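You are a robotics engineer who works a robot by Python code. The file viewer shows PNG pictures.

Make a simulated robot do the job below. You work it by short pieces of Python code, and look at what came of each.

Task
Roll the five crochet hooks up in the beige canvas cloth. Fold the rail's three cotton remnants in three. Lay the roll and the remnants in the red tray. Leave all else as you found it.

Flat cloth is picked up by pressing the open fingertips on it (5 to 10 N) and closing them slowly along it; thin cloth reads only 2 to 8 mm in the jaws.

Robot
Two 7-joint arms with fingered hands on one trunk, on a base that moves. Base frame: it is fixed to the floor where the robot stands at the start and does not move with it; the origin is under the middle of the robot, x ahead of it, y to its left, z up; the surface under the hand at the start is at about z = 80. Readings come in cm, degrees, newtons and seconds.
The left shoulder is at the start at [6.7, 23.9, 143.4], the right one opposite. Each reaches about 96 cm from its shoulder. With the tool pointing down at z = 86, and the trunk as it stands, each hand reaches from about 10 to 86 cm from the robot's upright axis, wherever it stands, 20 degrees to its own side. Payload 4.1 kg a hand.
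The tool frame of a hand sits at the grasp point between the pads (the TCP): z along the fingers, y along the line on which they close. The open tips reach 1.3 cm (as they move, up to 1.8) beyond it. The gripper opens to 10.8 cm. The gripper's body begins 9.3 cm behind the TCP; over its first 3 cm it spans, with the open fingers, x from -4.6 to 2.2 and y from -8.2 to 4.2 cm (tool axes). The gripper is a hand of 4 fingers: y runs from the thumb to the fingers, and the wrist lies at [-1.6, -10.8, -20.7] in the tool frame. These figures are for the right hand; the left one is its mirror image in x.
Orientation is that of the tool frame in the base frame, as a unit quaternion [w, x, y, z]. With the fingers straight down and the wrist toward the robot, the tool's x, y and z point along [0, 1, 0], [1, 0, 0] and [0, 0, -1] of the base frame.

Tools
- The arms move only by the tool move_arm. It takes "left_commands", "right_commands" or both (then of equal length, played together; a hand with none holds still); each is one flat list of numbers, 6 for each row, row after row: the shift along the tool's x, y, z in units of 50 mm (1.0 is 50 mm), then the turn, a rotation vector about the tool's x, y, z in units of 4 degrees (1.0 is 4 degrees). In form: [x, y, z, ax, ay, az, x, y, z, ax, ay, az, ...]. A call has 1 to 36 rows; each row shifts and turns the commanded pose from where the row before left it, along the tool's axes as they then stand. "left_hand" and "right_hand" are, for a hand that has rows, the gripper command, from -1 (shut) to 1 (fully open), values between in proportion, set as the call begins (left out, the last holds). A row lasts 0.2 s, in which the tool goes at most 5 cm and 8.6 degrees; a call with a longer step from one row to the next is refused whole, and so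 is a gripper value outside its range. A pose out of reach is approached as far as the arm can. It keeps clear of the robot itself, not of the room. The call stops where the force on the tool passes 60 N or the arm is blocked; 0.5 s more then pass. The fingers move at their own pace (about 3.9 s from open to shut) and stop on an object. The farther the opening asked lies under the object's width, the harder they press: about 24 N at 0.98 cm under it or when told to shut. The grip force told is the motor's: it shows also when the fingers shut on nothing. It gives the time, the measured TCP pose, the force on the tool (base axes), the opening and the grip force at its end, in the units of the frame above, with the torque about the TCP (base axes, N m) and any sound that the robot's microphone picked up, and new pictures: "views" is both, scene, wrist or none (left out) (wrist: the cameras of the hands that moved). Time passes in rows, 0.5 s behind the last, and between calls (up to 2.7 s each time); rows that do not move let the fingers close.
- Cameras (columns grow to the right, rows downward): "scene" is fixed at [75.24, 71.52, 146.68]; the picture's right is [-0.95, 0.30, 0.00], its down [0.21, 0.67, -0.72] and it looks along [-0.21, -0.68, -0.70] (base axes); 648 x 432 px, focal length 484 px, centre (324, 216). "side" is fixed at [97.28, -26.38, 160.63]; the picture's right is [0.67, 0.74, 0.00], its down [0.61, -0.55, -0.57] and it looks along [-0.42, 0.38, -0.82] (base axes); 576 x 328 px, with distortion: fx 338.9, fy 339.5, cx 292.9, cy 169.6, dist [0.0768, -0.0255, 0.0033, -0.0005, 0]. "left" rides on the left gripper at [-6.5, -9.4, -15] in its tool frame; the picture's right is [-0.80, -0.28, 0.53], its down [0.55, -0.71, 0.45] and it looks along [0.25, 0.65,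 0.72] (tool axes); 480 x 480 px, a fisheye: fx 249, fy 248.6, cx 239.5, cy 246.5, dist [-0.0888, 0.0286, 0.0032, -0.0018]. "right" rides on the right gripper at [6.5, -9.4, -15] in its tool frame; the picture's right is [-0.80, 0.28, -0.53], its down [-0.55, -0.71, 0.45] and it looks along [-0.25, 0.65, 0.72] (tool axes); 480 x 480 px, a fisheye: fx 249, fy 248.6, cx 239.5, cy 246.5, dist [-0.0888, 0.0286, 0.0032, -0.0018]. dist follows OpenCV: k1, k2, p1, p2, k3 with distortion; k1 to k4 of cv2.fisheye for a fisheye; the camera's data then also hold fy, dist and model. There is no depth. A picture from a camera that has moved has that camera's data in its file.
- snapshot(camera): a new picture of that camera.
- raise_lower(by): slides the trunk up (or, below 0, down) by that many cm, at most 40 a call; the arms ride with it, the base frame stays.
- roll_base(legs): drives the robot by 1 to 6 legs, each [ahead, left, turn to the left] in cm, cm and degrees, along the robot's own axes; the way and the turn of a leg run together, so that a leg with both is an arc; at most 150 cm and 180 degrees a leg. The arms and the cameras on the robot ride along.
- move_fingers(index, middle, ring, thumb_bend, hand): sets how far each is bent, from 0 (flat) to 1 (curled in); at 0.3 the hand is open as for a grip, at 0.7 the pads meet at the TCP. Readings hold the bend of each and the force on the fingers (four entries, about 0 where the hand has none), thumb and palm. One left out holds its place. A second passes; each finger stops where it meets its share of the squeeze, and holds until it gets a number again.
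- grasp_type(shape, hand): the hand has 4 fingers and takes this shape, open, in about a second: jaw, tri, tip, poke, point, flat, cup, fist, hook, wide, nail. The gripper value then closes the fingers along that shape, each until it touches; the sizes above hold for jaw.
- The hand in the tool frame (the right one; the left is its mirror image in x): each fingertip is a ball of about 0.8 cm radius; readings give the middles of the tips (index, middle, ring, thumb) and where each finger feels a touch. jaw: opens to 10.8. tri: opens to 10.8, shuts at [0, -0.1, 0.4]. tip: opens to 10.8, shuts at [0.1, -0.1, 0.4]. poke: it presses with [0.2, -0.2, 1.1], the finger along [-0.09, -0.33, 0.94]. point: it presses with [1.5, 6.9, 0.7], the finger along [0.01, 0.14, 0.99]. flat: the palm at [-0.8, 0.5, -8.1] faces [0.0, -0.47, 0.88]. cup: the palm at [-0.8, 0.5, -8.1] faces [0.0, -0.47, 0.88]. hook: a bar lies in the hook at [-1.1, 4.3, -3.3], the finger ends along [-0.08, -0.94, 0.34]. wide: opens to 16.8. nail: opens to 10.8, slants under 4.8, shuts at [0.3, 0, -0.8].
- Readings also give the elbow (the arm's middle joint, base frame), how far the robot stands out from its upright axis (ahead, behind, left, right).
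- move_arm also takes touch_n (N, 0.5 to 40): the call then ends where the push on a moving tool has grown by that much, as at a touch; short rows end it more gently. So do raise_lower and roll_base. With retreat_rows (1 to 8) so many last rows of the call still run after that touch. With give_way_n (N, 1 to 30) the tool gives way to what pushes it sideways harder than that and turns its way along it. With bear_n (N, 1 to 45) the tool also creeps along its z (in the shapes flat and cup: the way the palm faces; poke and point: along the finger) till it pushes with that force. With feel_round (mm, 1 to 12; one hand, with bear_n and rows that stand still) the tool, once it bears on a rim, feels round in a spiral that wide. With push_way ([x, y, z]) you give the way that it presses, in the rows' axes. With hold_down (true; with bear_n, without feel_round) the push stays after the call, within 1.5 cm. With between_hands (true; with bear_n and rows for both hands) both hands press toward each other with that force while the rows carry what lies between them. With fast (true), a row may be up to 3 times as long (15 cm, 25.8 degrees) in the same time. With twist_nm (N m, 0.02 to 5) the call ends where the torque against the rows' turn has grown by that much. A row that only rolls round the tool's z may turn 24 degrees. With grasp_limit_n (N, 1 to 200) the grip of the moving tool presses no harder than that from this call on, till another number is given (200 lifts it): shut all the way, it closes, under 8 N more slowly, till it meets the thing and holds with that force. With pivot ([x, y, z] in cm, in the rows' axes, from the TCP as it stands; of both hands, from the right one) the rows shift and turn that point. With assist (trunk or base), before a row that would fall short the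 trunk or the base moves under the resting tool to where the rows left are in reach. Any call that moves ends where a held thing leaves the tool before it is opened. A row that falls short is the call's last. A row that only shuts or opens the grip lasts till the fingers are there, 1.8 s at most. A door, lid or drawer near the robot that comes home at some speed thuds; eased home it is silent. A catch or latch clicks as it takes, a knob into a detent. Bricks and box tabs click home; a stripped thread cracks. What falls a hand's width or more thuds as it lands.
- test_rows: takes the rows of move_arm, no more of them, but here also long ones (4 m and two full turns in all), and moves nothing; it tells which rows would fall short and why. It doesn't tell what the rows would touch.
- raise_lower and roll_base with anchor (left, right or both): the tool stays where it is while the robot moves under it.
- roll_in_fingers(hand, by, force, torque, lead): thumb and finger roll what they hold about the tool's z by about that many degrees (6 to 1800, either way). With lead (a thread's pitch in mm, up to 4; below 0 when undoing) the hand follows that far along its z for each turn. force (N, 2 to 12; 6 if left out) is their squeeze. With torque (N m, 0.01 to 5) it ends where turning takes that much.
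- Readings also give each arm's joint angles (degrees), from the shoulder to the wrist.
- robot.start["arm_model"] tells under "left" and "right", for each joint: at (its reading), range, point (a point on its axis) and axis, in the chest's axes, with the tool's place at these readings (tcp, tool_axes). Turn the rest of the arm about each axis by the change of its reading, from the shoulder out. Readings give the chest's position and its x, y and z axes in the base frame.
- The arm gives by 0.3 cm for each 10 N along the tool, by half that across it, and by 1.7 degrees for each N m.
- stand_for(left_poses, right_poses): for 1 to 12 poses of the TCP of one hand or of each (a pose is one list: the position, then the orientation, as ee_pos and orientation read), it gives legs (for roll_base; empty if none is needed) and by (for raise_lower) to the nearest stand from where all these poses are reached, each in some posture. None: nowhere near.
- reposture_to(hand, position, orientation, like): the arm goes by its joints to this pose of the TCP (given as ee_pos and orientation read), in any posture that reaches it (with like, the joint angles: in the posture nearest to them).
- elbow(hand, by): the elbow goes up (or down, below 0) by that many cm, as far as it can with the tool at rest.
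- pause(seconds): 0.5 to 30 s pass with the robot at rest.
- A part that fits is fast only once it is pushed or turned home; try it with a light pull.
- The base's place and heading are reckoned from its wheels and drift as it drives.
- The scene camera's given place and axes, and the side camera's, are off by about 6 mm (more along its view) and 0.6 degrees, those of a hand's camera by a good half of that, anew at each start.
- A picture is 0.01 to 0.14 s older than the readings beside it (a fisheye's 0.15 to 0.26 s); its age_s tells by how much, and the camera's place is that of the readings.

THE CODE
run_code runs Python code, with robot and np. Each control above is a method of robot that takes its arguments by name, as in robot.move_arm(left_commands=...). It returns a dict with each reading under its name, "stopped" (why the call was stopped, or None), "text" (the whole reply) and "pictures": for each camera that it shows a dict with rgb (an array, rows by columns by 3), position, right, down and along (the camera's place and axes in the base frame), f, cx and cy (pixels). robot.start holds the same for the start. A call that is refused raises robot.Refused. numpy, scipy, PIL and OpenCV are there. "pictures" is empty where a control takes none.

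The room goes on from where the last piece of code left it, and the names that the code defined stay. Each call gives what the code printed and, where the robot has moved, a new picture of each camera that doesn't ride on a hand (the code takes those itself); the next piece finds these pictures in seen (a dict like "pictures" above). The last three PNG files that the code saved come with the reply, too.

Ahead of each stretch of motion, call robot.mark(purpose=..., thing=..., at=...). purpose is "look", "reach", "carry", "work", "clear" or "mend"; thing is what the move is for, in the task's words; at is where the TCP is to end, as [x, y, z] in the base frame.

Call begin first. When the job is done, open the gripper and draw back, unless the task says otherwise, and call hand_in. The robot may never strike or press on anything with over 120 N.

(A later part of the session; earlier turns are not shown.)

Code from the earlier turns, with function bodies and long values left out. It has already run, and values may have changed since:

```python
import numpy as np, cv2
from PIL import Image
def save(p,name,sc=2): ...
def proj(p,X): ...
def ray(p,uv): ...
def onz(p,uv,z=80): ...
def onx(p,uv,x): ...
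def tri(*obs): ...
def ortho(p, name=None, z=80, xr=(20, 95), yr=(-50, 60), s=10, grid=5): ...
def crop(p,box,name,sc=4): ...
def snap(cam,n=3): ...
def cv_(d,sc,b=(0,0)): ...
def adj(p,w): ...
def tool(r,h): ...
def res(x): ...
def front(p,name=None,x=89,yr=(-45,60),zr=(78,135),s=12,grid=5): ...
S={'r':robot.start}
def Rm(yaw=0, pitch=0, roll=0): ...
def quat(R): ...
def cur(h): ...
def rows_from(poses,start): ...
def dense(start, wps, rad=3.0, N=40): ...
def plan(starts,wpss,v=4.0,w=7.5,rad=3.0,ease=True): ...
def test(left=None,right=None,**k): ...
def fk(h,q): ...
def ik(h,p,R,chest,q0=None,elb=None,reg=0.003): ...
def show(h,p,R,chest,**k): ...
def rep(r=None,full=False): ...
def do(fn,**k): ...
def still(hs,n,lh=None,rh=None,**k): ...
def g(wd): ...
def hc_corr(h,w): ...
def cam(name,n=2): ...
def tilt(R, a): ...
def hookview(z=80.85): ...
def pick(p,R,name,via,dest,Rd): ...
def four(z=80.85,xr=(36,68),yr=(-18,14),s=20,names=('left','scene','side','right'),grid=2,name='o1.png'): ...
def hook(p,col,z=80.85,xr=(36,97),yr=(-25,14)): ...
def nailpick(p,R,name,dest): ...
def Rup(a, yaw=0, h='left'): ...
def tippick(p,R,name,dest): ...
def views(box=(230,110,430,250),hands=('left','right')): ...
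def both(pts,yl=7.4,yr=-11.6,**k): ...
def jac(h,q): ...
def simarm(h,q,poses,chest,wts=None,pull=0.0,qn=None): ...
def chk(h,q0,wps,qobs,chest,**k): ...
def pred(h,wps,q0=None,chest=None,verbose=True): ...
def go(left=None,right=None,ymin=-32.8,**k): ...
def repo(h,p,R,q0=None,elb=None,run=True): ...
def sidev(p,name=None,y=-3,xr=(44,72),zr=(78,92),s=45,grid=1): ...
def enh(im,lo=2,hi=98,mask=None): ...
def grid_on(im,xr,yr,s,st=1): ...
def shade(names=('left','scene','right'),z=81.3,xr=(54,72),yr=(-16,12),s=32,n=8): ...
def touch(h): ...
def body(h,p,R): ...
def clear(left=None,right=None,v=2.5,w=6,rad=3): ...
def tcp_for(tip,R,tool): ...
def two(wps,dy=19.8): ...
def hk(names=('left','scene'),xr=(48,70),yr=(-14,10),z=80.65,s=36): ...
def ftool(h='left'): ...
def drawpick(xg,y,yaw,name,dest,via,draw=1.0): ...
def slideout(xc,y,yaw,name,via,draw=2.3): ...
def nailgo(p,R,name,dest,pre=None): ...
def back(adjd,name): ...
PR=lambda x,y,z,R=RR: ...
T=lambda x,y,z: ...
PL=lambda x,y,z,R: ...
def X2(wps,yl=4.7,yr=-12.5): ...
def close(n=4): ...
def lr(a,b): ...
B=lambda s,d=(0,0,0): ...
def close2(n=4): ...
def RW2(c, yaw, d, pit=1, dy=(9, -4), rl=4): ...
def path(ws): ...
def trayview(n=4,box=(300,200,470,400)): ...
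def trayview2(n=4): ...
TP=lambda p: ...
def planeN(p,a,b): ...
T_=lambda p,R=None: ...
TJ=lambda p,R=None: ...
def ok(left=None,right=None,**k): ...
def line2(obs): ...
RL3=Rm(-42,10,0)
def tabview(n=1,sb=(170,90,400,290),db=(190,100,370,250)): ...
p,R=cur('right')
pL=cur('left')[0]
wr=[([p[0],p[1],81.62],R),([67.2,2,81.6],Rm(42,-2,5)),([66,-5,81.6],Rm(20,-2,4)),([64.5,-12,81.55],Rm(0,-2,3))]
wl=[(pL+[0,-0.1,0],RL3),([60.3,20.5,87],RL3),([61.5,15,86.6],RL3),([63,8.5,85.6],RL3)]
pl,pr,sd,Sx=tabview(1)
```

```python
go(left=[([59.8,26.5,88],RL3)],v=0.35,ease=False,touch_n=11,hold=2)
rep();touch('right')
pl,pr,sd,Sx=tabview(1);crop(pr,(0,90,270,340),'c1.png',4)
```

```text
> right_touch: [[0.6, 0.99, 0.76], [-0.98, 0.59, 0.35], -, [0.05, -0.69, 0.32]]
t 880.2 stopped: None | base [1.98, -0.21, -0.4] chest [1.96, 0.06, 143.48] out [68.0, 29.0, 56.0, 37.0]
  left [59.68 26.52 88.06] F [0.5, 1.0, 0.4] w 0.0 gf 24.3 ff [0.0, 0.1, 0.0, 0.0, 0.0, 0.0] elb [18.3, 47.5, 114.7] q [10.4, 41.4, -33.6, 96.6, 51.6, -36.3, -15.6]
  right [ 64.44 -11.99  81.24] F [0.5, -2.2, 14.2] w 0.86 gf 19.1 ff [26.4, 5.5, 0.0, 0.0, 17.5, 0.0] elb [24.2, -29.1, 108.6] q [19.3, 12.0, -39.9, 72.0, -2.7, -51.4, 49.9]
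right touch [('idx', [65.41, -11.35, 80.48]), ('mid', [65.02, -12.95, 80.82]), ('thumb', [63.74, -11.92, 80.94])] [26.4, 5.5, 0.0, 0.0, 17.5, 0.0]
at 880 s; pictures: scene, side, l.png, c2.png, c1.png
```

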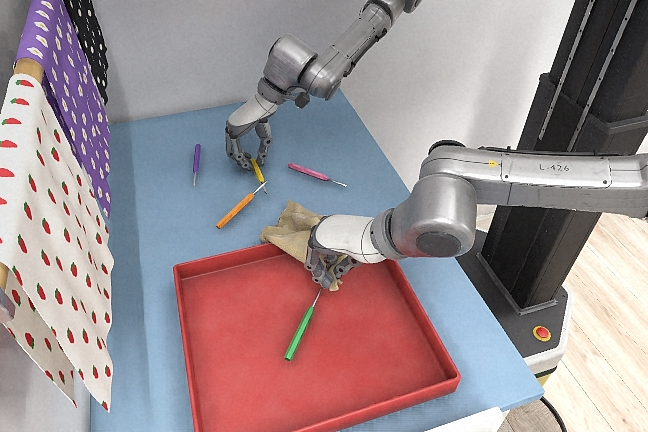

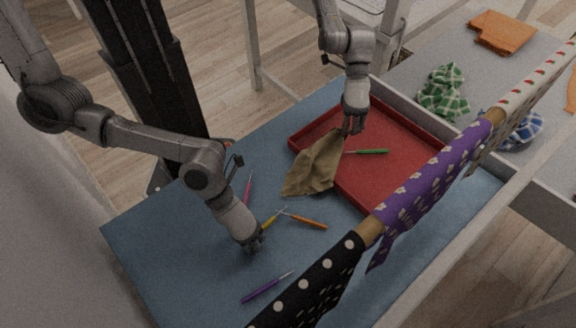

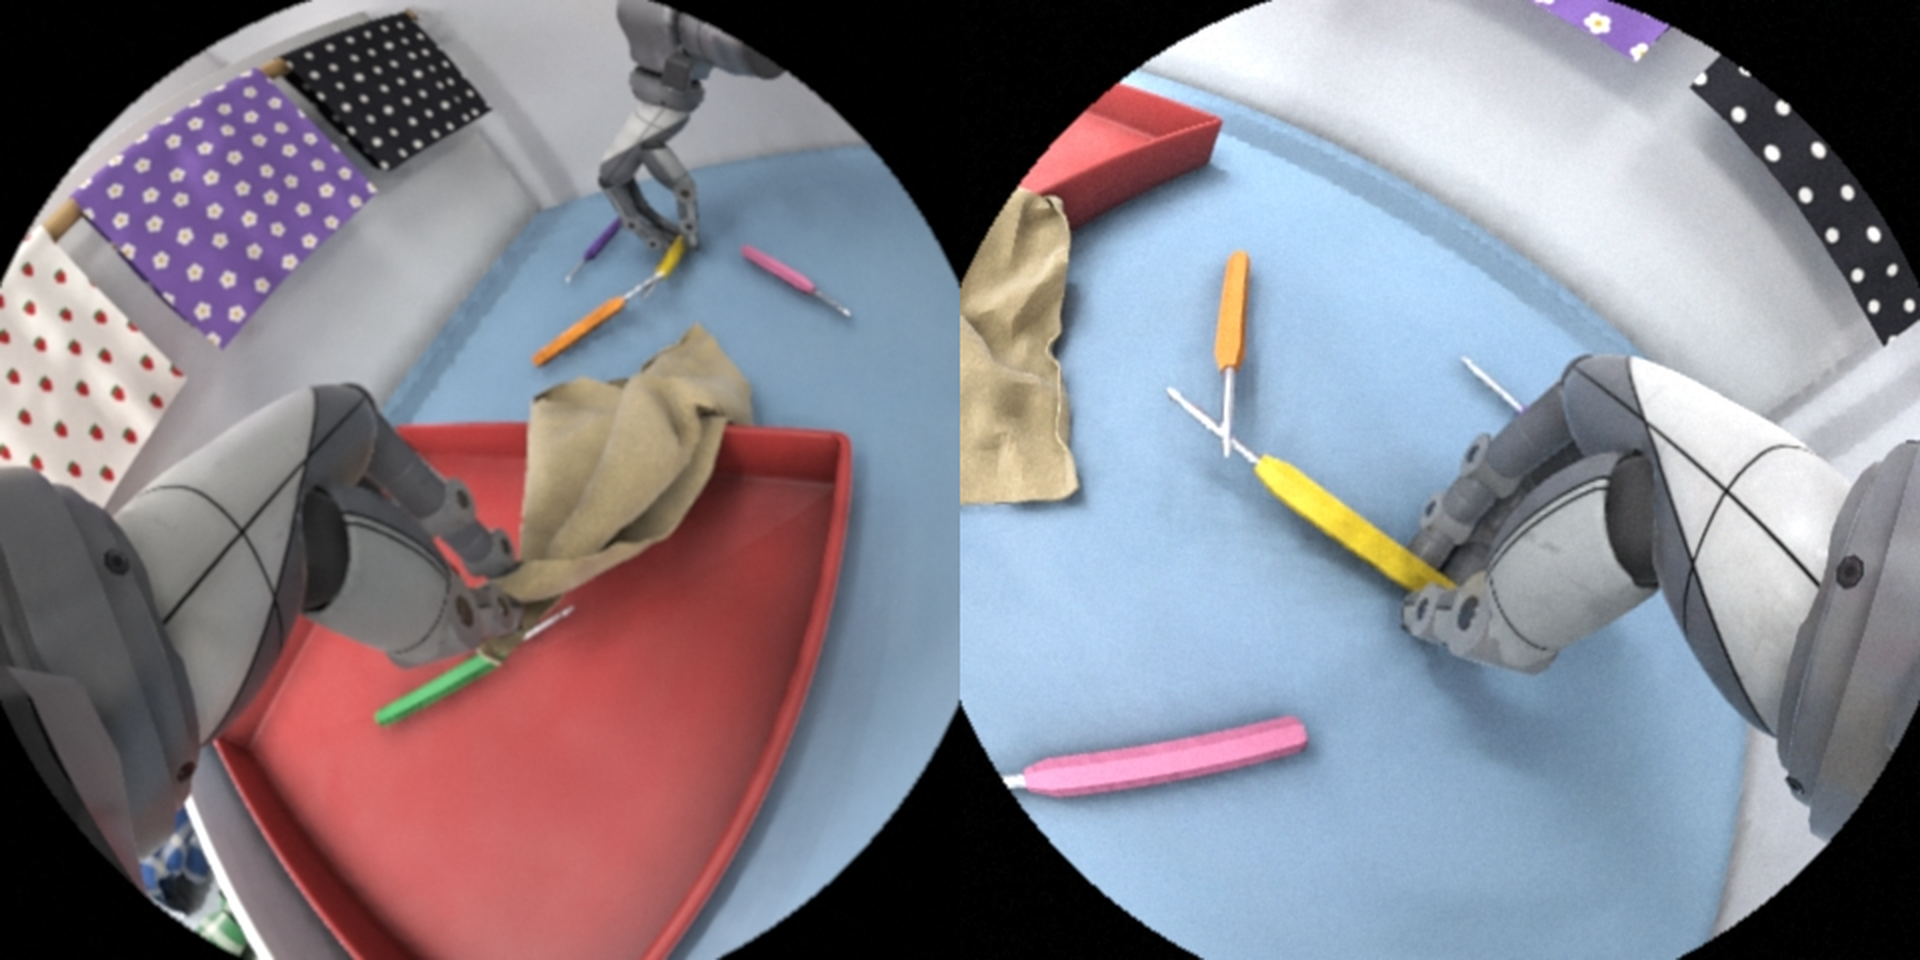

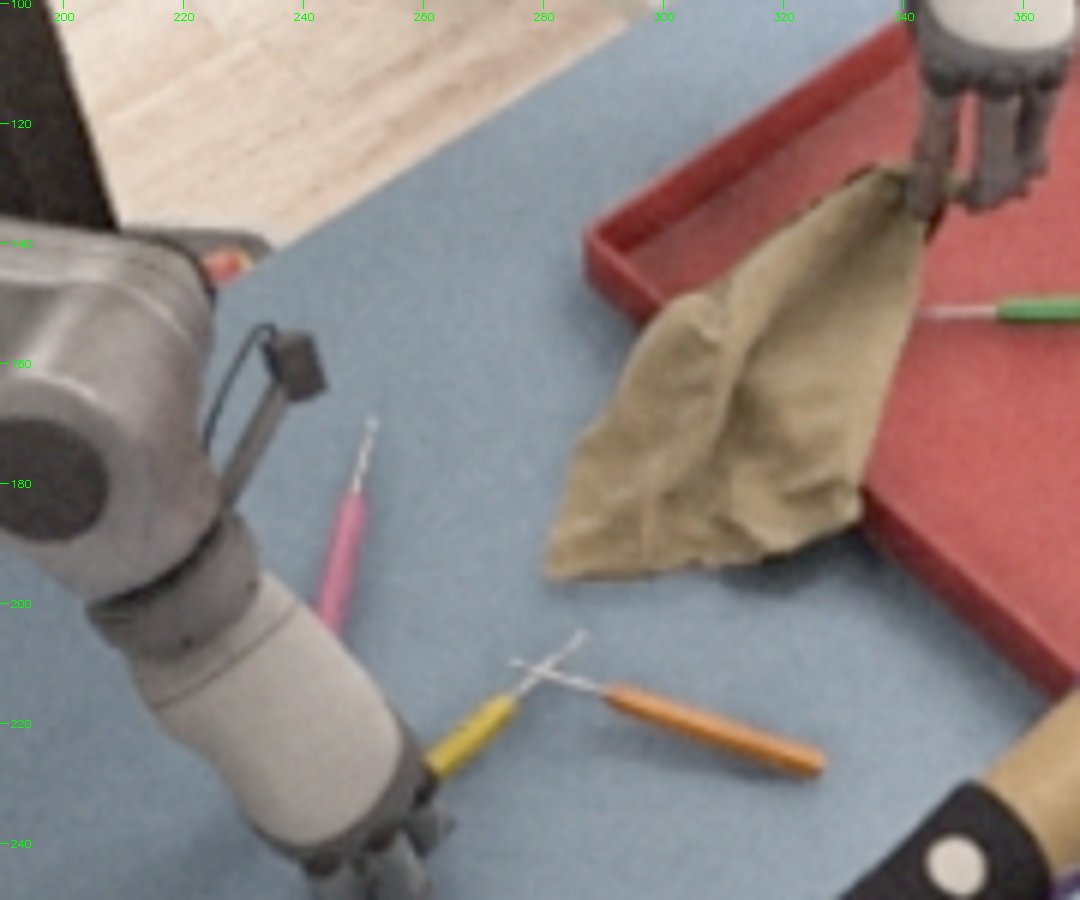

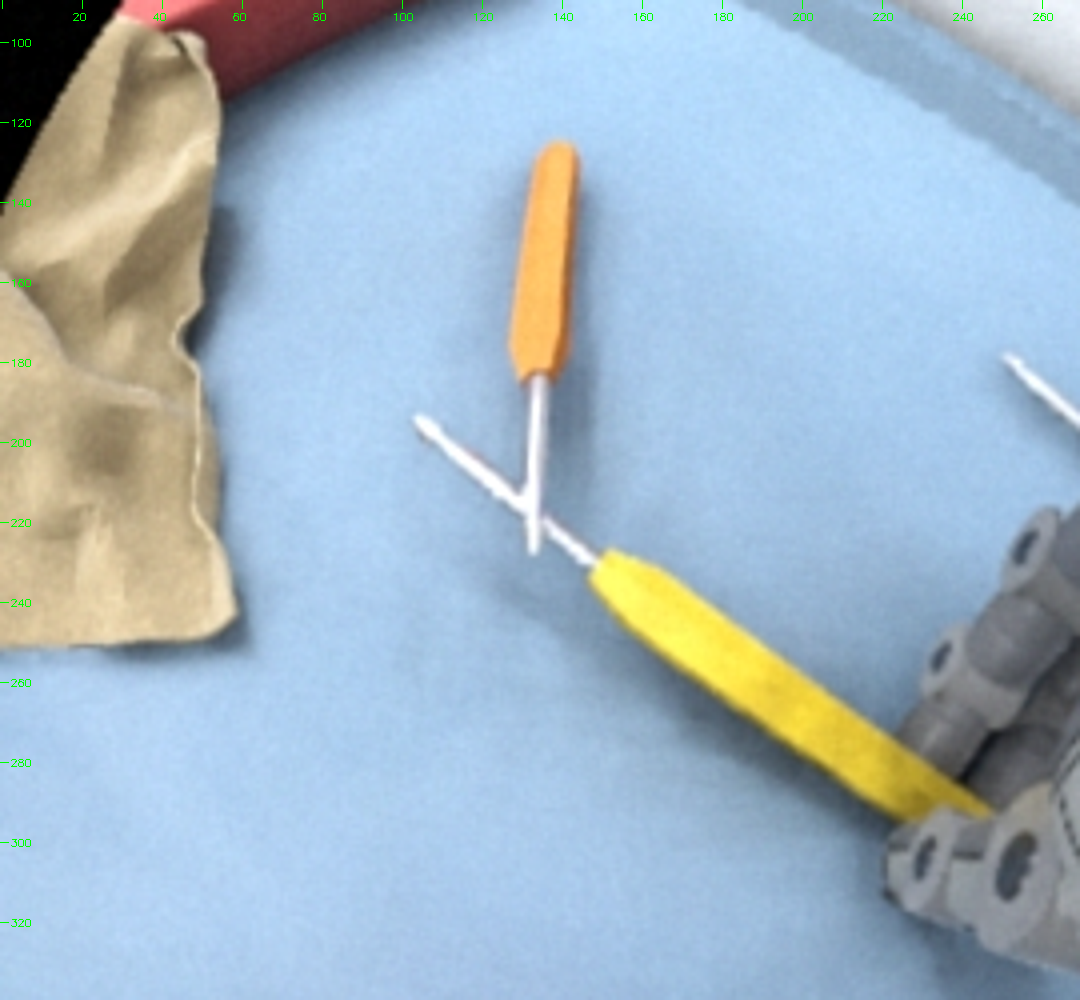

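```python
p,R=cur('right')
for tg,yw in[([71.3,-27,81.5],0),([71.3,-27,81.5],-10),([66.5,-27.5,81.5],-5),([66.5,-27.5,81.5],-15)]:
    pred('right',[([p[0]+0.5,p[1]-5,81.55],R),(tg,Rm(yw,-2,2))])
sd=cam('side',5);Sx=cam('scene',3)
for c in('pink','orange','purple'):print(c,hook(Sx,c,z=80.65,xr=(40,90),yr=(-30,13)),hook(sd,c,z=80.65,xr=(40,90),yr=(-30,13)))
```

```text
right q [ 27.  23. -38.  60.  17. -41.  37.] elbow [ 29.4 -35.4 113. ] elbow y range -35.4 -29.7 zmin 108.7 wrist y -29.4 -15.7 zmin 102.4
right q [ 26.  19. -34.  59.   7. -45.  48.] elbow [ 28.9 -33.3 112. ] elbow y range -33.3 -29.7 zmin 108.7 wrist y -27.6 -15.7 zmin 102.4
right q [ 19.  24. -35.  71.   9. -47.  44.] elbow [ 24.3 -36.8 110.8] elbow y range -36.8 -29.7 zmin 108.7 wrist y -29.0 -15.6 zmin 102.4
right q [ 18.  20. -31.  70.   0. -51.  53.] elbow [ 24.  -34.5 109.8] elbow y range -34.5 -29.7 zmin 108.7 wrist y -27.2 -15.6 zmin 102.4
pink (array([57.39, -9.83]), array([50.74, -2.44]), 132.0) (array([55.61, -7.58]), array([50.64, -2.25]), 133.1)
orange (array([74.99,  4.48]), array([66.67, -2.75]), 41.0) (array([74.8 ,  4.11]), array([66.49, -0.28]), 27.8)
purple (array([ 75.  , -23.18]), array([ 76.86, -13.25]), 79.4) (array([ 76.81, -13.24]), array([ 74.94, -22.69]), 78.8)
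at 880 s; pictures: none, as the robot has not moved
```

```python
robot.mark(purpose='mend',thing='yellow crochet hook',at=[72,-19.5,81.4])
still(['right'],2,rh=-1,grasp_limit_n=6,bear_n=3)
p,R=cur('right');RY=Rm(-6,-2,1)
w_=[([p[0],p[1],81.5],R),([p[0]+0.6,-17.5,81.5],R),([72,-20,81.5],RY)]
pred('right',w_)
go(right=w_,v=1.5,w=3,rad=2,touch_n=10)
touch('right')
go(right=[([72,-20,81.7],RY)],rh=g(1.9),v=0.1,ease=False,hold=1)
sd=cam('side',4);Sx=cam('scene',3);pl=cam('left',2)
def hk(c,ps,xr=(40,90),yr=(-30,13),z=80.65):
    for p_ in ps: print(c,hook(p_,c,z=z,xr=xr,yr=yr))
hk('orange',[Sx,sd,pl],xr=(60,82),yr=(-8,13))
```

```text
> right_touch: [[0.69, 1.01, 0.93], [-1.02, 0.6, 0.41], -, [0.02, -0.57, 0.37]]
right q [ 29.  14. -36.  57.   4. -46.  49.] elbow [ 30.4 -29.6 111.8] elbow y range -31.9 -29.6 zmin 108.7 wrist y -20.9 -15.4 zmin 102.5
   > right_touch: [[0.83, 0.71, 0.42], [-0.86, 0.59, 0.49], -, [0.04, -0.61, 0.37]]
right touch [('idx', [72.72, -19.33, 80.91]), ('mid', [72.43, -21.0, 80.81]), ('thumb', [71.33, -19.98, 80.99])] [2.4, 2.8, 0.0, 0.0, 4.8, 0.0]
orange (array([74.55,  2.25]), array([69.42, -6.35]), 59.2)
orange (array([74.36,  1.89]), array([69.57, -6.08]), 59.0)
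orange (array([74.39,  1.75]), array([69.66, -6.21]), 59.2)
at 889 s; pictures: scene, side
```

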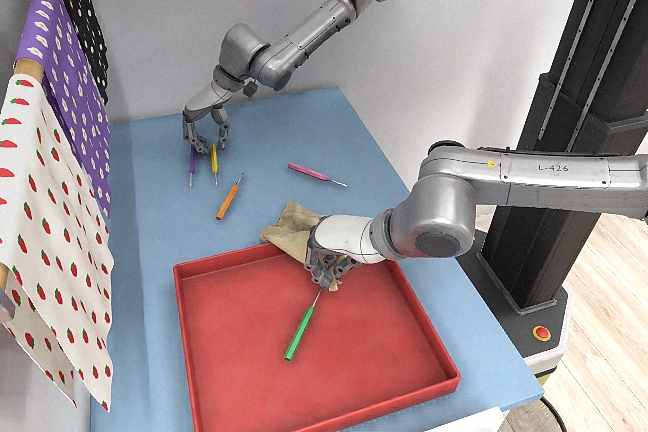

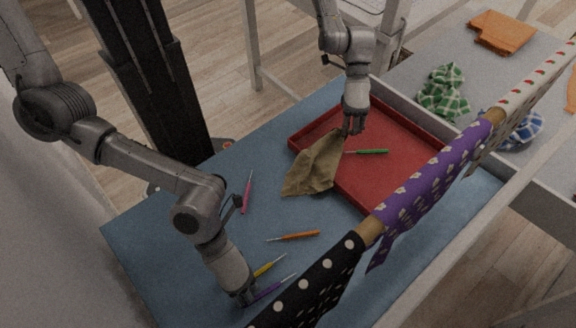

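```python
def jawslide(gp,yw,dest,dyw,name,via=None,pit=-2,dpit=None,op=2.0):
    p,R=cur('right');RG=Rm(yw,pit,0);RD=Rm(dyw,pit if dpit is None else dpit,0)
    w_=[(p+[0,0,2.6],R),([gp[0],gp[1],84.2],RG),([gp[0],gp[1],81.45],RG)]
    w2=[([gp[0],gp[1],81.55],RG)]+([([via[0],via[1],81.55],Rm((yw+dyw)/2,pit,0))] if via is not None else [])+[([dest[0],dest[1],81.55],RD)]
    pred('right',w_+w2)
    if not test(None,w_+w2)['text'].startswith('every'): print(test(None,w_+w2)['text'][:300]);raise RuntimeError('reach')
    robot.mark(purpose='mend',thing=name,at=[float(dest[0]),float(dest[1]),81.5])
    go(right=w_,rh=g(op),v=2.0,w=5,rad=1.2)
    still(['right'],2,rh=-1,grasp_limit_n=6,bear_n=3);touch('right');print(S['r']['right_grip_width'])
    if S['r']['right_grip_width']<0.3: raise RuntimeError('empty')
    go(right=w2,v=1.6,w=4,rad=2);touch('right')
    q,Q=cur('right');go(right=[(q+[0,0,0.25],Q)],rh=g(1.7),v=0.12,ease=False,hold=1)
oe=np.array([74.45,1.95]);od=np.array([np.cos(np.radians(59.1)),np.sin(np.radians(59.1))])
jawslide(oe-od*3.2,-31,(77.3,4.2),-3,'orange crochet hook',dpit=2)
rep()
sd=cam('side',4);Sx=cam('scene',3);pl=cam('left',2)
hk('pink',[Sx,sd,pl],xr=(40,65),yr=(-15,5));hk('orange',[Sx,pl],xr=(60,85),yr=(-8,13))
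```

```text
right q [  49.  -11. -140.   -9.  103.  -36.   56.] elbow [ 33.9 -11.7 116.2] elbow y range -30.1 -5.6 zmin 111.6 wrist y -20.9 3.6 zmin 101.6
right hand would fall short: row 6, 7, 8 (row 6: joint 3 at its end (1 is at the shoulder); short by 0.7 cm and 3.0 degrees; the last pose is in reach with the trunk moved by -15.0 cm; with assist the robot looks for a place from which the rows are in reach)
right fingertips at the last pose, as now
Traceback (most recent call last):
  File "code298", line 14, in <module>
    jawslide(oe-od*3.2,-31,(77.3,4.2),-3,'orange crochet hook',dpit=2)
    ~~~~~~~~^^^^^^^^^^^^^^^^^^^^^^^^^^^^^^^^^^^^^^^^^^^^^^^^^^^^^^^^^^
  File "code298", line 6, in jawslide
    if not test(None,w_+w2)['text'].startswith('every'): print(test(None,w_+w2)['text'][:300]);raise RuntimeError('reach')
                                                                                               ^^^^^^^^^^^^^^^^^^^^^^^^^^^
RuntimeError: reach
at 889 s; pictures: scene, side
```

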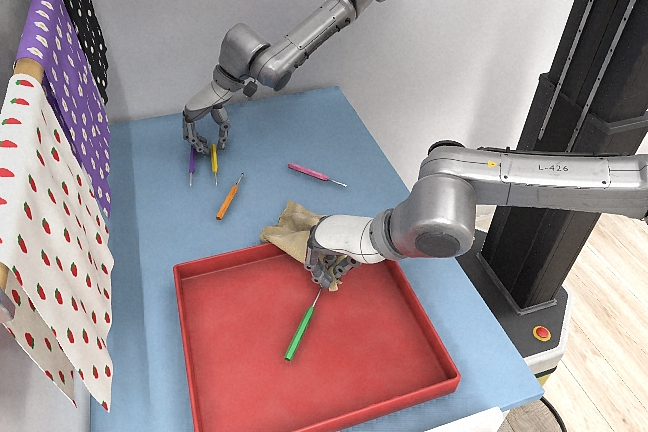

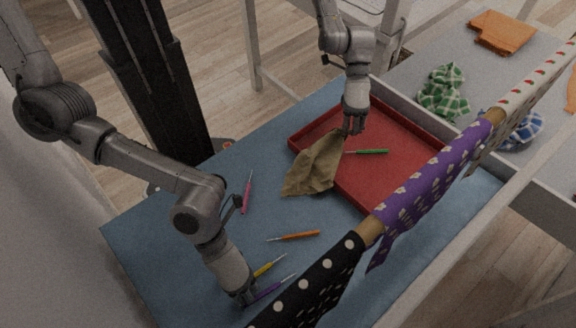

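```python
for dest,dyw in[((74.5,3.5),10),((74,3),10),((73.5,2.5),12)]:
    try:
        jawslide(oe-od*3.2,-31,dest,dyw,'orange crochet hook',dpit=1);break
    except RuntimeError as e:
        print(dest,e)
        if str(e)!='reach': break
rep()
sd=cam('side',4);Sx=cam('scene',3);pl=cam('left',2)
hk('pink',[Sx,sd,pl],xr=(40,65),yr=(-15,5));hk('orange',[Sx,pl],xr=(60,85),yr=(-8,13))
```

```text
right q [ 49.  -8. -62.  19.  10. -27.  59.] elbow [ 36.7 -11.9 118.6] elbow y range -30.1 -7.3 zmin 111.6 wrist y -20.8 2.7 zmin 102.1
   > right_touch: [[0.88, 0.45, 0.77], [-0.99, 0.58, 0.68], -, [0.17, -0.46, 0.65]]
right touch [('idx', [72.51, -18.87, 80.82]), ('mid', [72.44, -20.74, 80.87]), ('thumb', [71.53, -19.48, 80.96])] [3.4, 1.3, 0.2, 0.0, 5.5, 0.0]
0.64
(74.5, 3.5) right arm too near the wall: elbow -33.8 wrist -18.8
t 891.7 stopped: None | base [1.98, -0.21, -0.4] chest [2.2, 0.02, 143.42] out [76.0, 29.0, 56.0, 43.0]
  left [59.74 26.48 88.02] F [0.6, 2.3, 0.6] w 0.0 gf 24.4 ff [0.1, 0.1, 0.1, 0.1, 0.0, 0.0] elb [18.2, 47.5, 114.6] q [10.3, 41.5, -33.5, 97.0, 51.5, -36.4, -15.4]
  right [ 71.99 -19.71  81.59] F [3.6, -0.4, 3.5] w 0.64 gf 5.4 ff [3.4, 1.3, 0.2, 0.0, 5.5, 0.0] elb [33.2, -34.9, 115.4] q [35.2, 24.3, -61.1, 60.4, 11.6, -44.3, 69.4]
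pink (array([57.35, -9.78]), array([50.76, -2.44]), 131.9)
pink (array([57.31, -9.49]), array([50.65, -2.25]), 132.6)
pink (array([ 57.56, -10.08]), array([50.77, -2.3 ]), 131.1)
orange (array([74.54,  2.26]), array([69.44, -6.32]), 59.2)
orange (array([74.4 ,  1.72]), array([69.63, -6.2 ]), 58.9)
at 892 s; pictures: scene, side
```

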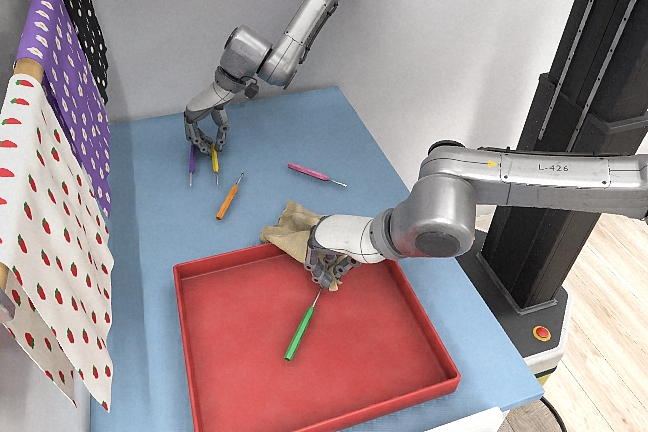

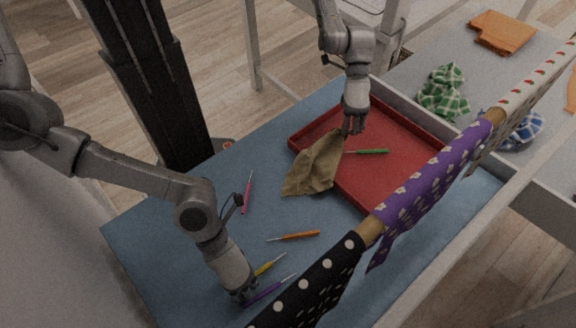

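```python
print([l for l in S['r']['text'].split('\n') if 'stops' in l])
robot.mark(purpose='mend',thing='right elbow off the wall',at=[72,-19.7,81.7])
r=do('elbow',hand='right',by=-6);rep()
print([l for l in r['text'].split('\n') if 'stops' in l or 'elbow' in l])
```

```text
['stops so far: 3, the hardest at 81 N']
   > right_touch: [[0.77, 0.44, 0.78], [-1.03, 0.54, 0.65], -, [0.07, -0.55, 0.76]]
t 893.1 stopped: None | base [1.98, -0.21, -0.4] chest [2.18, 0.07, 143.37] out [76.0, 29.0, 56.0, 34.0]
  left [59.74 26.52 88.03] F [0.6, 2.3, 0.6] w 0.0 gf 24.1 ff [0.0, 0.0, 0.0, 0.0, 0.0, 0.0] elb [18.2, 47.6, 114.6] q [10.2, 41.5, -33.4, 97.1, 51.4, -36.4, -15.3]
  right [ 72.09 -19.64  81.66] F [0.8, -0.3, 3.6] w 0.44 gf 4.7 ff [2.7, 1.5, 0.1, 0.0, 5.5, 0.0] elb [29.1, -26.8, 110.6] q [26.8, 8.5, -25.4, 56.7, -1.8, -47.2, 40.4]
['left_elbow: [18.2, 47.6, 114.6]', 'right_elbow: [29.1, -26.8, 110.6]', 'stops so far: 3, the hardest at 81 N']
at 893 s; pictures: scene, side
```

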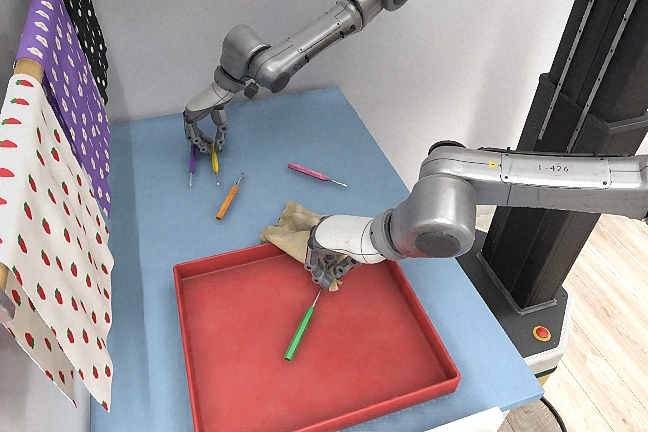

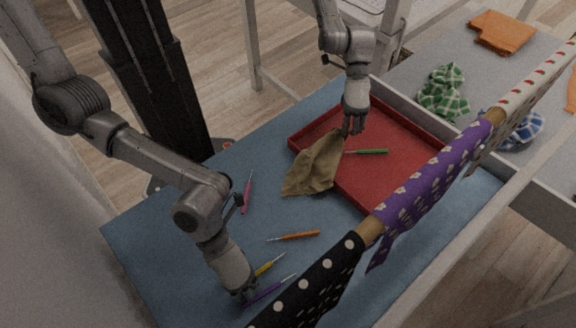

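```python
_go2=go
def go(*a,**k):
    r=_go2(*a,**k)
    if r['stopped'] and not k.get('soft') :
        print('STOPPED:',r['stopped']);rep();raise RuntimeError('stopped')
    return r
pe=np.array([57.38,-9.8]);pd=np.array([np.cos(np.radians(132)),np.sin(np.radians(132))]);gp=pe+pd*3.6
p,R=cur('right');RG=Rm(42,-2,0)
w1=[(p+[0,0,2.8],R),([63,-9,86],Rm(8,0,0))]
w2=[([gp[0],gp[1],84.2],RG),([gp[0],gp[1],81.45],RG)]
w3=[([48,0,81.55],Rm(25,-2,0)),([43.5,9,81.55],Rm(10,-2,0)),([43,17,81.55],Rm(3,-2,0))]
pred('right',w1);pred('right',w1+w2);pred('right',w1+w2+w3)
print(test(None,w1+w2+w3)['text']);clear(None,w1+w2+w3)
```

```text
right q [ 15.   7. -34.  82.  -5. -59.  34.] elbow [ 21.8 -26.1 107.2] elbow y range -27.3 -26.1 zmin 107.2 wrist y -20.4 -12.1 zmin 104.1
right q [ 14.  19. -47.  89.  19. -50.   7.] elbow [ 20.7 -33.7 108.1] elbow y range -34.1 -26.4 zmin 107.2 wrist y -20.4 -12.9 zmin 102.5
right q [ -3. -21. -48.  65. -47. -58.  60.] elbow [  9.2  -7.8 108.5] elbow y range -33.9 -7.8 zmin 105.1 wrist y -20.4 14.9 zmin 102.6
every row is in reach
right fingertips at the last pose, as now bent (base frame): [[43.8, 17.8, 81.0], [44.0, 16.0, 80.9], [43.5, 14.2, 81.4], [41.8, 17.0, 81.1]]
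clear [33.3 32.5 31.  29.7 28.5 27.4 27.1 27.9 28.4 27.8 27.2 26.8 26.5 25.4
 24.2 23.2 22.2 21.  19.8 17.9 16.  14.  12.1 10.5  9.8]
at 893 s; pictures: scene, side
```

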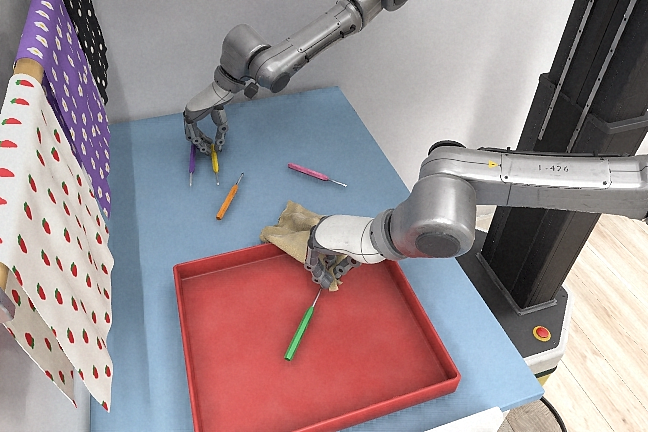

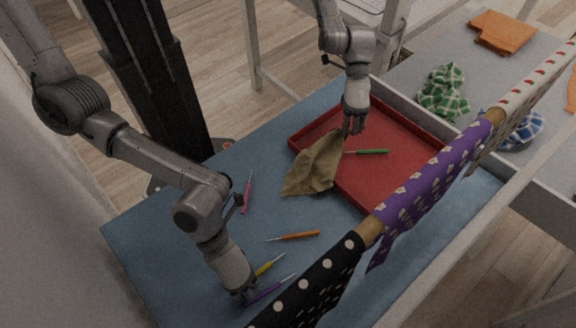

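```python
robot.mark(purpose='mend',thing='pink crochet hook',at=[float(gp[0]),float(gp[1]),81.4])
go(right=[(p+[0,0,0.2],R)],rh=g(1.6),v=0.1,ease=False,hold=1)
go(right=[(p+[0,0.3,2.6],R),(p+[-2,3,6],R)],v=1.5,rad=1)
q=repo('right',[gp[0],gp[1],87],RG,q0=np.array([10,0,-15,90,35,-50,-25.]),elb=-23,run=False)
qc=np.array(S['r']['right_joint angles']);ch=np.array(S['r']['chest position']);T=np.array([fk('right',qc+(q-qc)*t)[0]+ch for t in np.linspace(0,1,8)]);print(T.round(1).tolist())
if T[:,2].min()>84.5: repo('right',[gp[0],gp[1],87],RG,q0=np.array([10,0,-15,90,35,-50,-25.]),elb=-23)
rep()
pr=cam('right',2);hk('pink',[pr],xr=(40,65),yr=(-15,5));crop(pr,(40,180,330,440),'a.png',3)
pred('right',w2);pred('right',w2+w3)
```

```text
right q [  6.   1. -23.  97.  13. -68. -18.] err 0.00 tcp lo [ 55.  -16.3  86.3] hi [70.  -7.1 88.1] elbow y -29.4 -23.0 wrist y -17.2 -15.0
[[70.0, -16.3, 88.1], [67.5, -14.5, 87.3], [65.0, -12.9, 86.7], [62.7, -11.4, 86.4], [60.5, -10.1, 86.3], [58.5, -8.9, 86.4], [56.7, -7.9, 86.6], [55.0, -7.1, 87.0]]
right q [  6.   1. -23.  97.  13. -68. -18.] err 0.00 tcp lo [ 55.  -16.3  86.3] hi [70.  -7.1 88.1] elbow y -29.4 -23.0 wrist y -17.2 -15.0
t 899.8 stopped: None | base [1.98, -0.21, -0.4] chest [2.17, 0.07, 143.36] out [63.0, 29.0, 56.0, 30.0]
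  left [59.77 26.5  88.05] F [1.0, 1.5, 0.1] w 0.0 gf 23.9 ff [0.0, 0.1, 0.1, 0.0, 0.0, 0.0] elb [18.3, 47.5, 114.6] q [10.3, 41.5, -33.5, 97.0, 51.5, -36.5, -15.3]
  right [54.97 -7.1  86.97] F [2.0, -2.4, -2.2] w 1.58 gf 0.1 ff [0.1, 0.0, 0.0, 0.0, 0.0, 0.0] elb [15.5, -23.6, 105.6] q [5.9, 1.4, -23.6, 97.4, 13.7, -68.2, -17.0]
pink (array([56.67, -9.35]), array([50.41, -2.28]), 131.5)
right q [  6.   1. -24.  88.  15. -59. -19.] elbow [ 15.8 -23.3 105.6] elbow y range -23.4 -23.3 zmin 105.6 wrist y -15.1 -14.9 zmin 102.5
right q [-16. -37. -26.  62. -68. -42.  47.] elbow [  5.3   0.2 113.6] elbow y range -23.4 0.2 zmin 105.4 wrist y -15.1 14.9 zmin 102.5
at 900 s; pictures: scene, side, a.png
```

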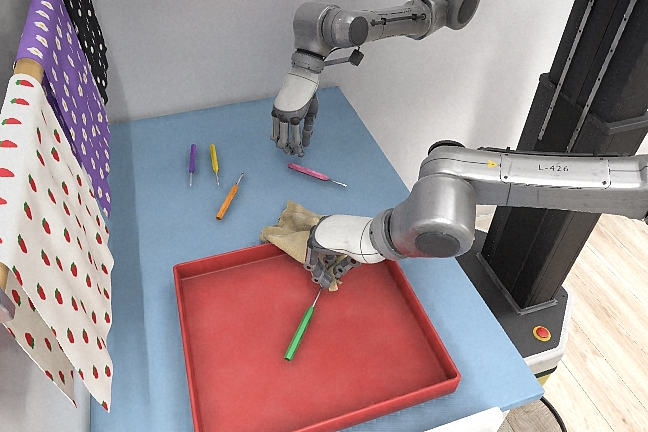

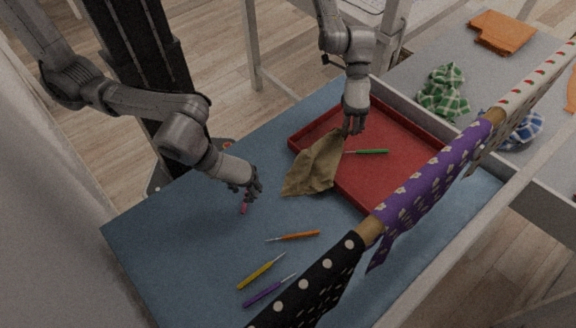

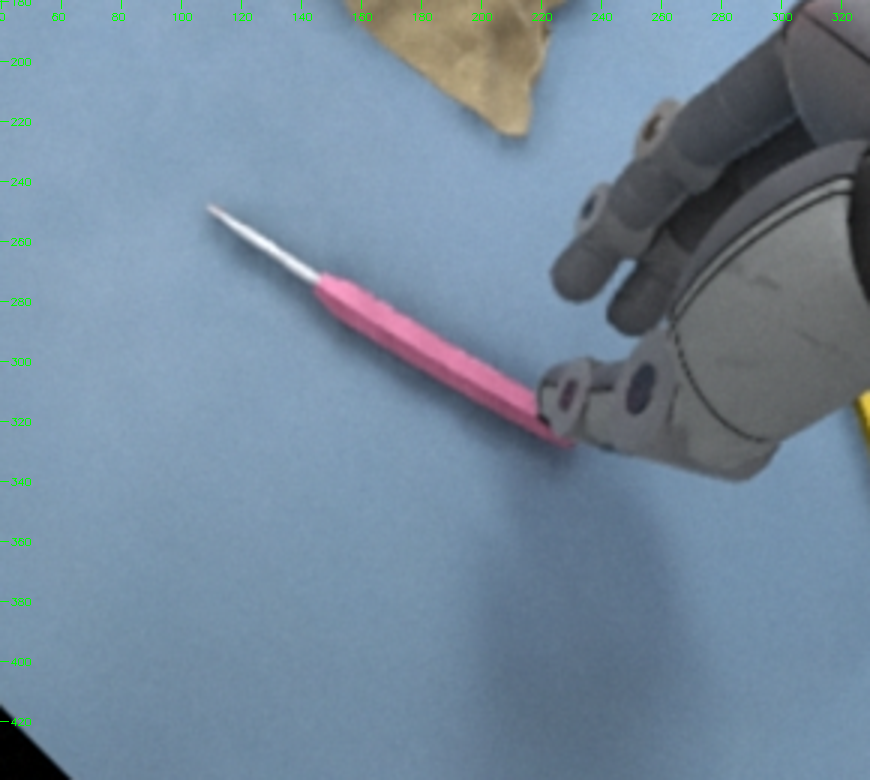

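```python
gp=np.array([54.68,-7.05])
go(right=[([gp[0],gp[1],81.45],RG)],rh=g(1.9),v=1.4)
still(['right'],2,rh=-1,grasp_limit_n=6,bear_n=3);touch('right');print(S['r']['right_grip_width'])
assert S['r']['right_grip_width']>0.3
robot.mark(purpose='mend',thing='pink crochet hook',at=[43,17.5,81.5])
go(right=[([gp[0],gp[1],81.55],RG),([48,-1.5,81.55],Rm(28,-2,0)),([44,5,81.55],Rm(15,-2,0))],v=2,w=4,rad=2);rep()
w_=[([43,17.5,81.55],Rm(4,-2,0))];print(ok(None,w_,v=2));pred('right',w_);clear(None,w_)
```

```text
> right_touch: [[0.84, 0.46, 0.76], [-1.0, 0.32, 0.69], [-2.86, 0.28, 0.47], [0.02, -0.71, 0.67]]
right touch [('idx', [54.4, -6.13, 80.79]), ('mid', [55.53, -7.59, 80.87]), ('ring', [56.75, -8.99, 81.09]), ('thumb', [54.08, -7.52, 80.93])] [3.6, 1.0, 1.6, 0.0, 6.5, 0.0]
0.42
   > right_touch: [[0.88, 0.41, 0.64], [-0.99, 0.4, 0.68], [-2.85, 0.3, 0.48], [0.06, -0.69, 0.58]]
t 905.7 stopped: None | base [1.98, -0.21, -0.4] chest [2.07, 0.07, 143.42] out [63.0, 29.0, 56.0, 31.0]
  left [59.74 26.5  88.09] F [1.0, 0.7, -0.1] w 0.0 gf 23.3 ff [0.0, 0.0, 0.0, 0.0, 0.0, 0.0] elb [18.3, 47.5, 114.7] q [10.4, 41.5, -33.5, 96.9, 51.5, -36.5, -15.4]
  right [44.01  4.84 81.57] F [3.0, -3.2, 5.3] w 0.44 gf 5.0 ff [3.6, 1.0, 1.6, 0.0, 6.3, 0.0] elb [11.5, -23.8, 105.1] q [1.7, 3.6, -56.9, 88.5, -22.5, -61.5, 49.2]
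True
right q [  4. -15. -59.  66. -37. -65.  68.] elbow [ 13.  -11.1 107.4] elbow y range -22.5 -11.1 zmin 105.2 wrist y 2.0 15.2 zmin 102.6
clear [18.6 16.7 14.8 13.1 11.6 10.3  9.8]
at 906 s; pictures: scene, side
```

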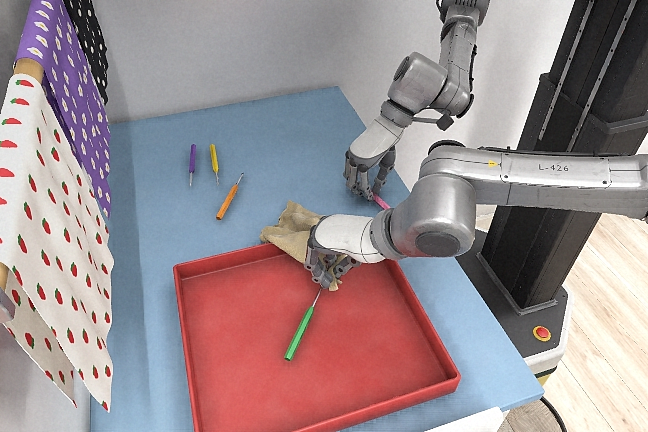

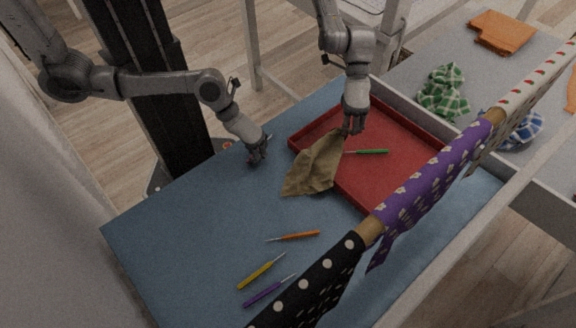

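```python
RD=Rm(3,-2,0)
go(right=[([42.7,18,81.7],RD)],v=2,w=4)
q,Q=cur('right');go(right=[(q+[0,0,0.2],Q)],rh=g(1.5),v=0.1,ease=False,hold=1)
robot.mark(purpose='mend',thing='corner of the beige canvas cloth',at=[58,3,82])
w_=[(q+[-0.2,-0.3,3],Q),([47,8,88],Rm(5,0,0)),([56,0,88],Rm(0,0,0))];pred('right',w_)
go(right=w_,v=2.5,rad=2)
rep()
pl,pr,sd,Sx=tabview(2,sb=(230,170,420,300),db=(250,110,370,230));crop(pr,(0,110,270,360),'c1.png',4)
```

```text
> right_touch: [[0.88, 0.44, 0.73], [-1.01, 0.22, 0.64], [-2.76, 0.28, 0.54], [0.01, -0.73, 0.54]]
   > right_touch: [-, [-0.97, 5.09, -2.32], -, -]
right q [ 45.  24. -91.  94.   6. -73. 102.] elbow [ 37.3 -33.1 118.4] elbow y range -33.1 -16.8 zmin 112.9 wrist y -1.6 15.9 zmin 104.2
Traceback (most recent call last):
  File "code304", line 6, in <module>
    go(right=w_,v=2.5,rad=2)
    ~~^^^^^^^^^^^^^^^^^^^^^^
  File "code301", line 3, in go
    r=_go2(*a,**k)
  File "code51", line 11, in go
    if e<ymin or wv<-34: raise RuntimeError('right arm too near the wall: elbow %.1f wrist %.1f'%(e,wv))
                         ^^^^^^^^^^^^^^^^^^^^^^^^^^^^^^^^^^^^^^^^^^^^^^^^^^^^^^^^^^^^^^^^^^^^^^^^^^^^^^^
RuntimeError: right arm too near the wall: elbow -33.5 wrist -1.6
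at 911 s; pictures: scene, side
```

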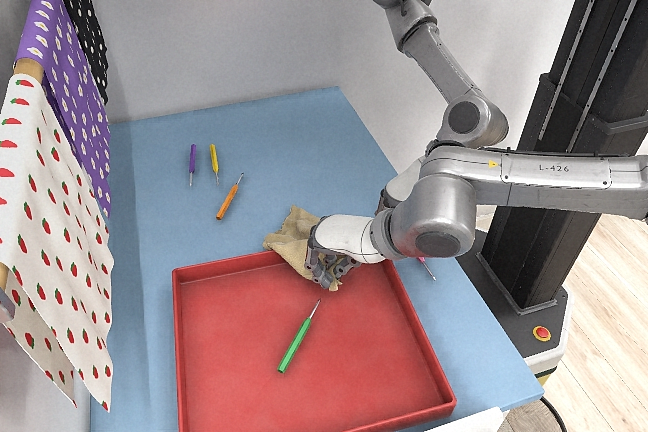

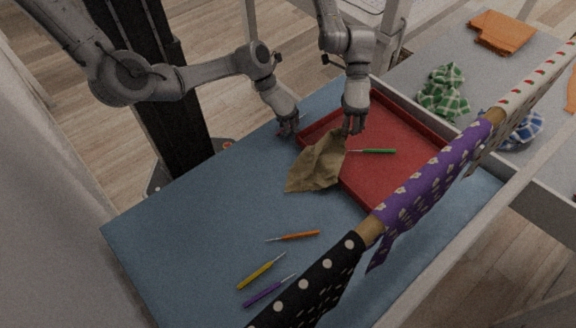

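```python
rep(full=True);touch('right')
sd=cam('side',5);Sx=cam('scene',3);pl=cam('left',2);pr=cam('right',2)
a=ortho(Sx,None,z=83.7,xr=(38,92),yr=(8,54),s=14,grid=2);b=ortho(sd,None,z=83.7,xr=(38,92),yr=(8,54),s=14,grid=2)
Image.fromarray(np.hstack([a,np.clip(b*1.5,0,255).astype(np.uint8)])).save('a.png')
save(np.hstack([pl['rgb'],pr['rgb']]),'l.png',2)
```

```text
t 911.0 stopped: None | base [1.98, -0.21, -0.4] chest [2.14, 0.19, 143.42] out [63.0, 29.0, 56.0, 31.0]
  left [59.74 26.54 88.08] F [1.5, 1.7, -0.3] w 0.0 gf 23.9 ff [0.0, 0.0, 0.1, 0.0, 0.1, 0.0] elb [18.3, 47.5, 114.6] q [10.3, 41.5, -33.5, 97.1, 51.3, -36.6, -15.2]
     tips [[59.44, 25.43, 87.68], [60.79, 27.46, 87.68], [61.5, 28.59, 88.05], [59.24, 26.86, 87.67]] tool [[-1.02, 0.44, 0.49], [1.39, 0.09, 0.42], [2.7, -0.07, 0.02], [-0.1, -0.65, 0.3]] [0.68, 0.72, 0.72, 0.7]
  right [42.64 18.11 81.76] F [0.4, -2.3, -1.9] w 1.36 gf 0.1 ff [0.0, 1.3, 0.0, 0.1, 0.0, 0.0] elb [31.1, -16.7, 112.6] q [38.2, -3.1, -100.1, 74.5, 1.9, -78.4, 107.8]
     tips [[44.03, 19.04, 81.24], [44.32, 17.15, 81.42], [43.94, 15.51, 81.8], [40.92, 17.97, 81.44]] tool [[0.85, 1.45, 0.48], [-1.05, 1.64, 0.29], [-2.67, 1.16, -0.08], [-0.05, -1.71, 0.37]] [0.64, 0.65, 0.67, 0.65]
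right touch [('mid', [47.84, 17.41, 83.93])] [0.0, 1.3, 0.0, 0.1, 0.0, 0.0]
at 911 s; pictures: a.png, l.png
```

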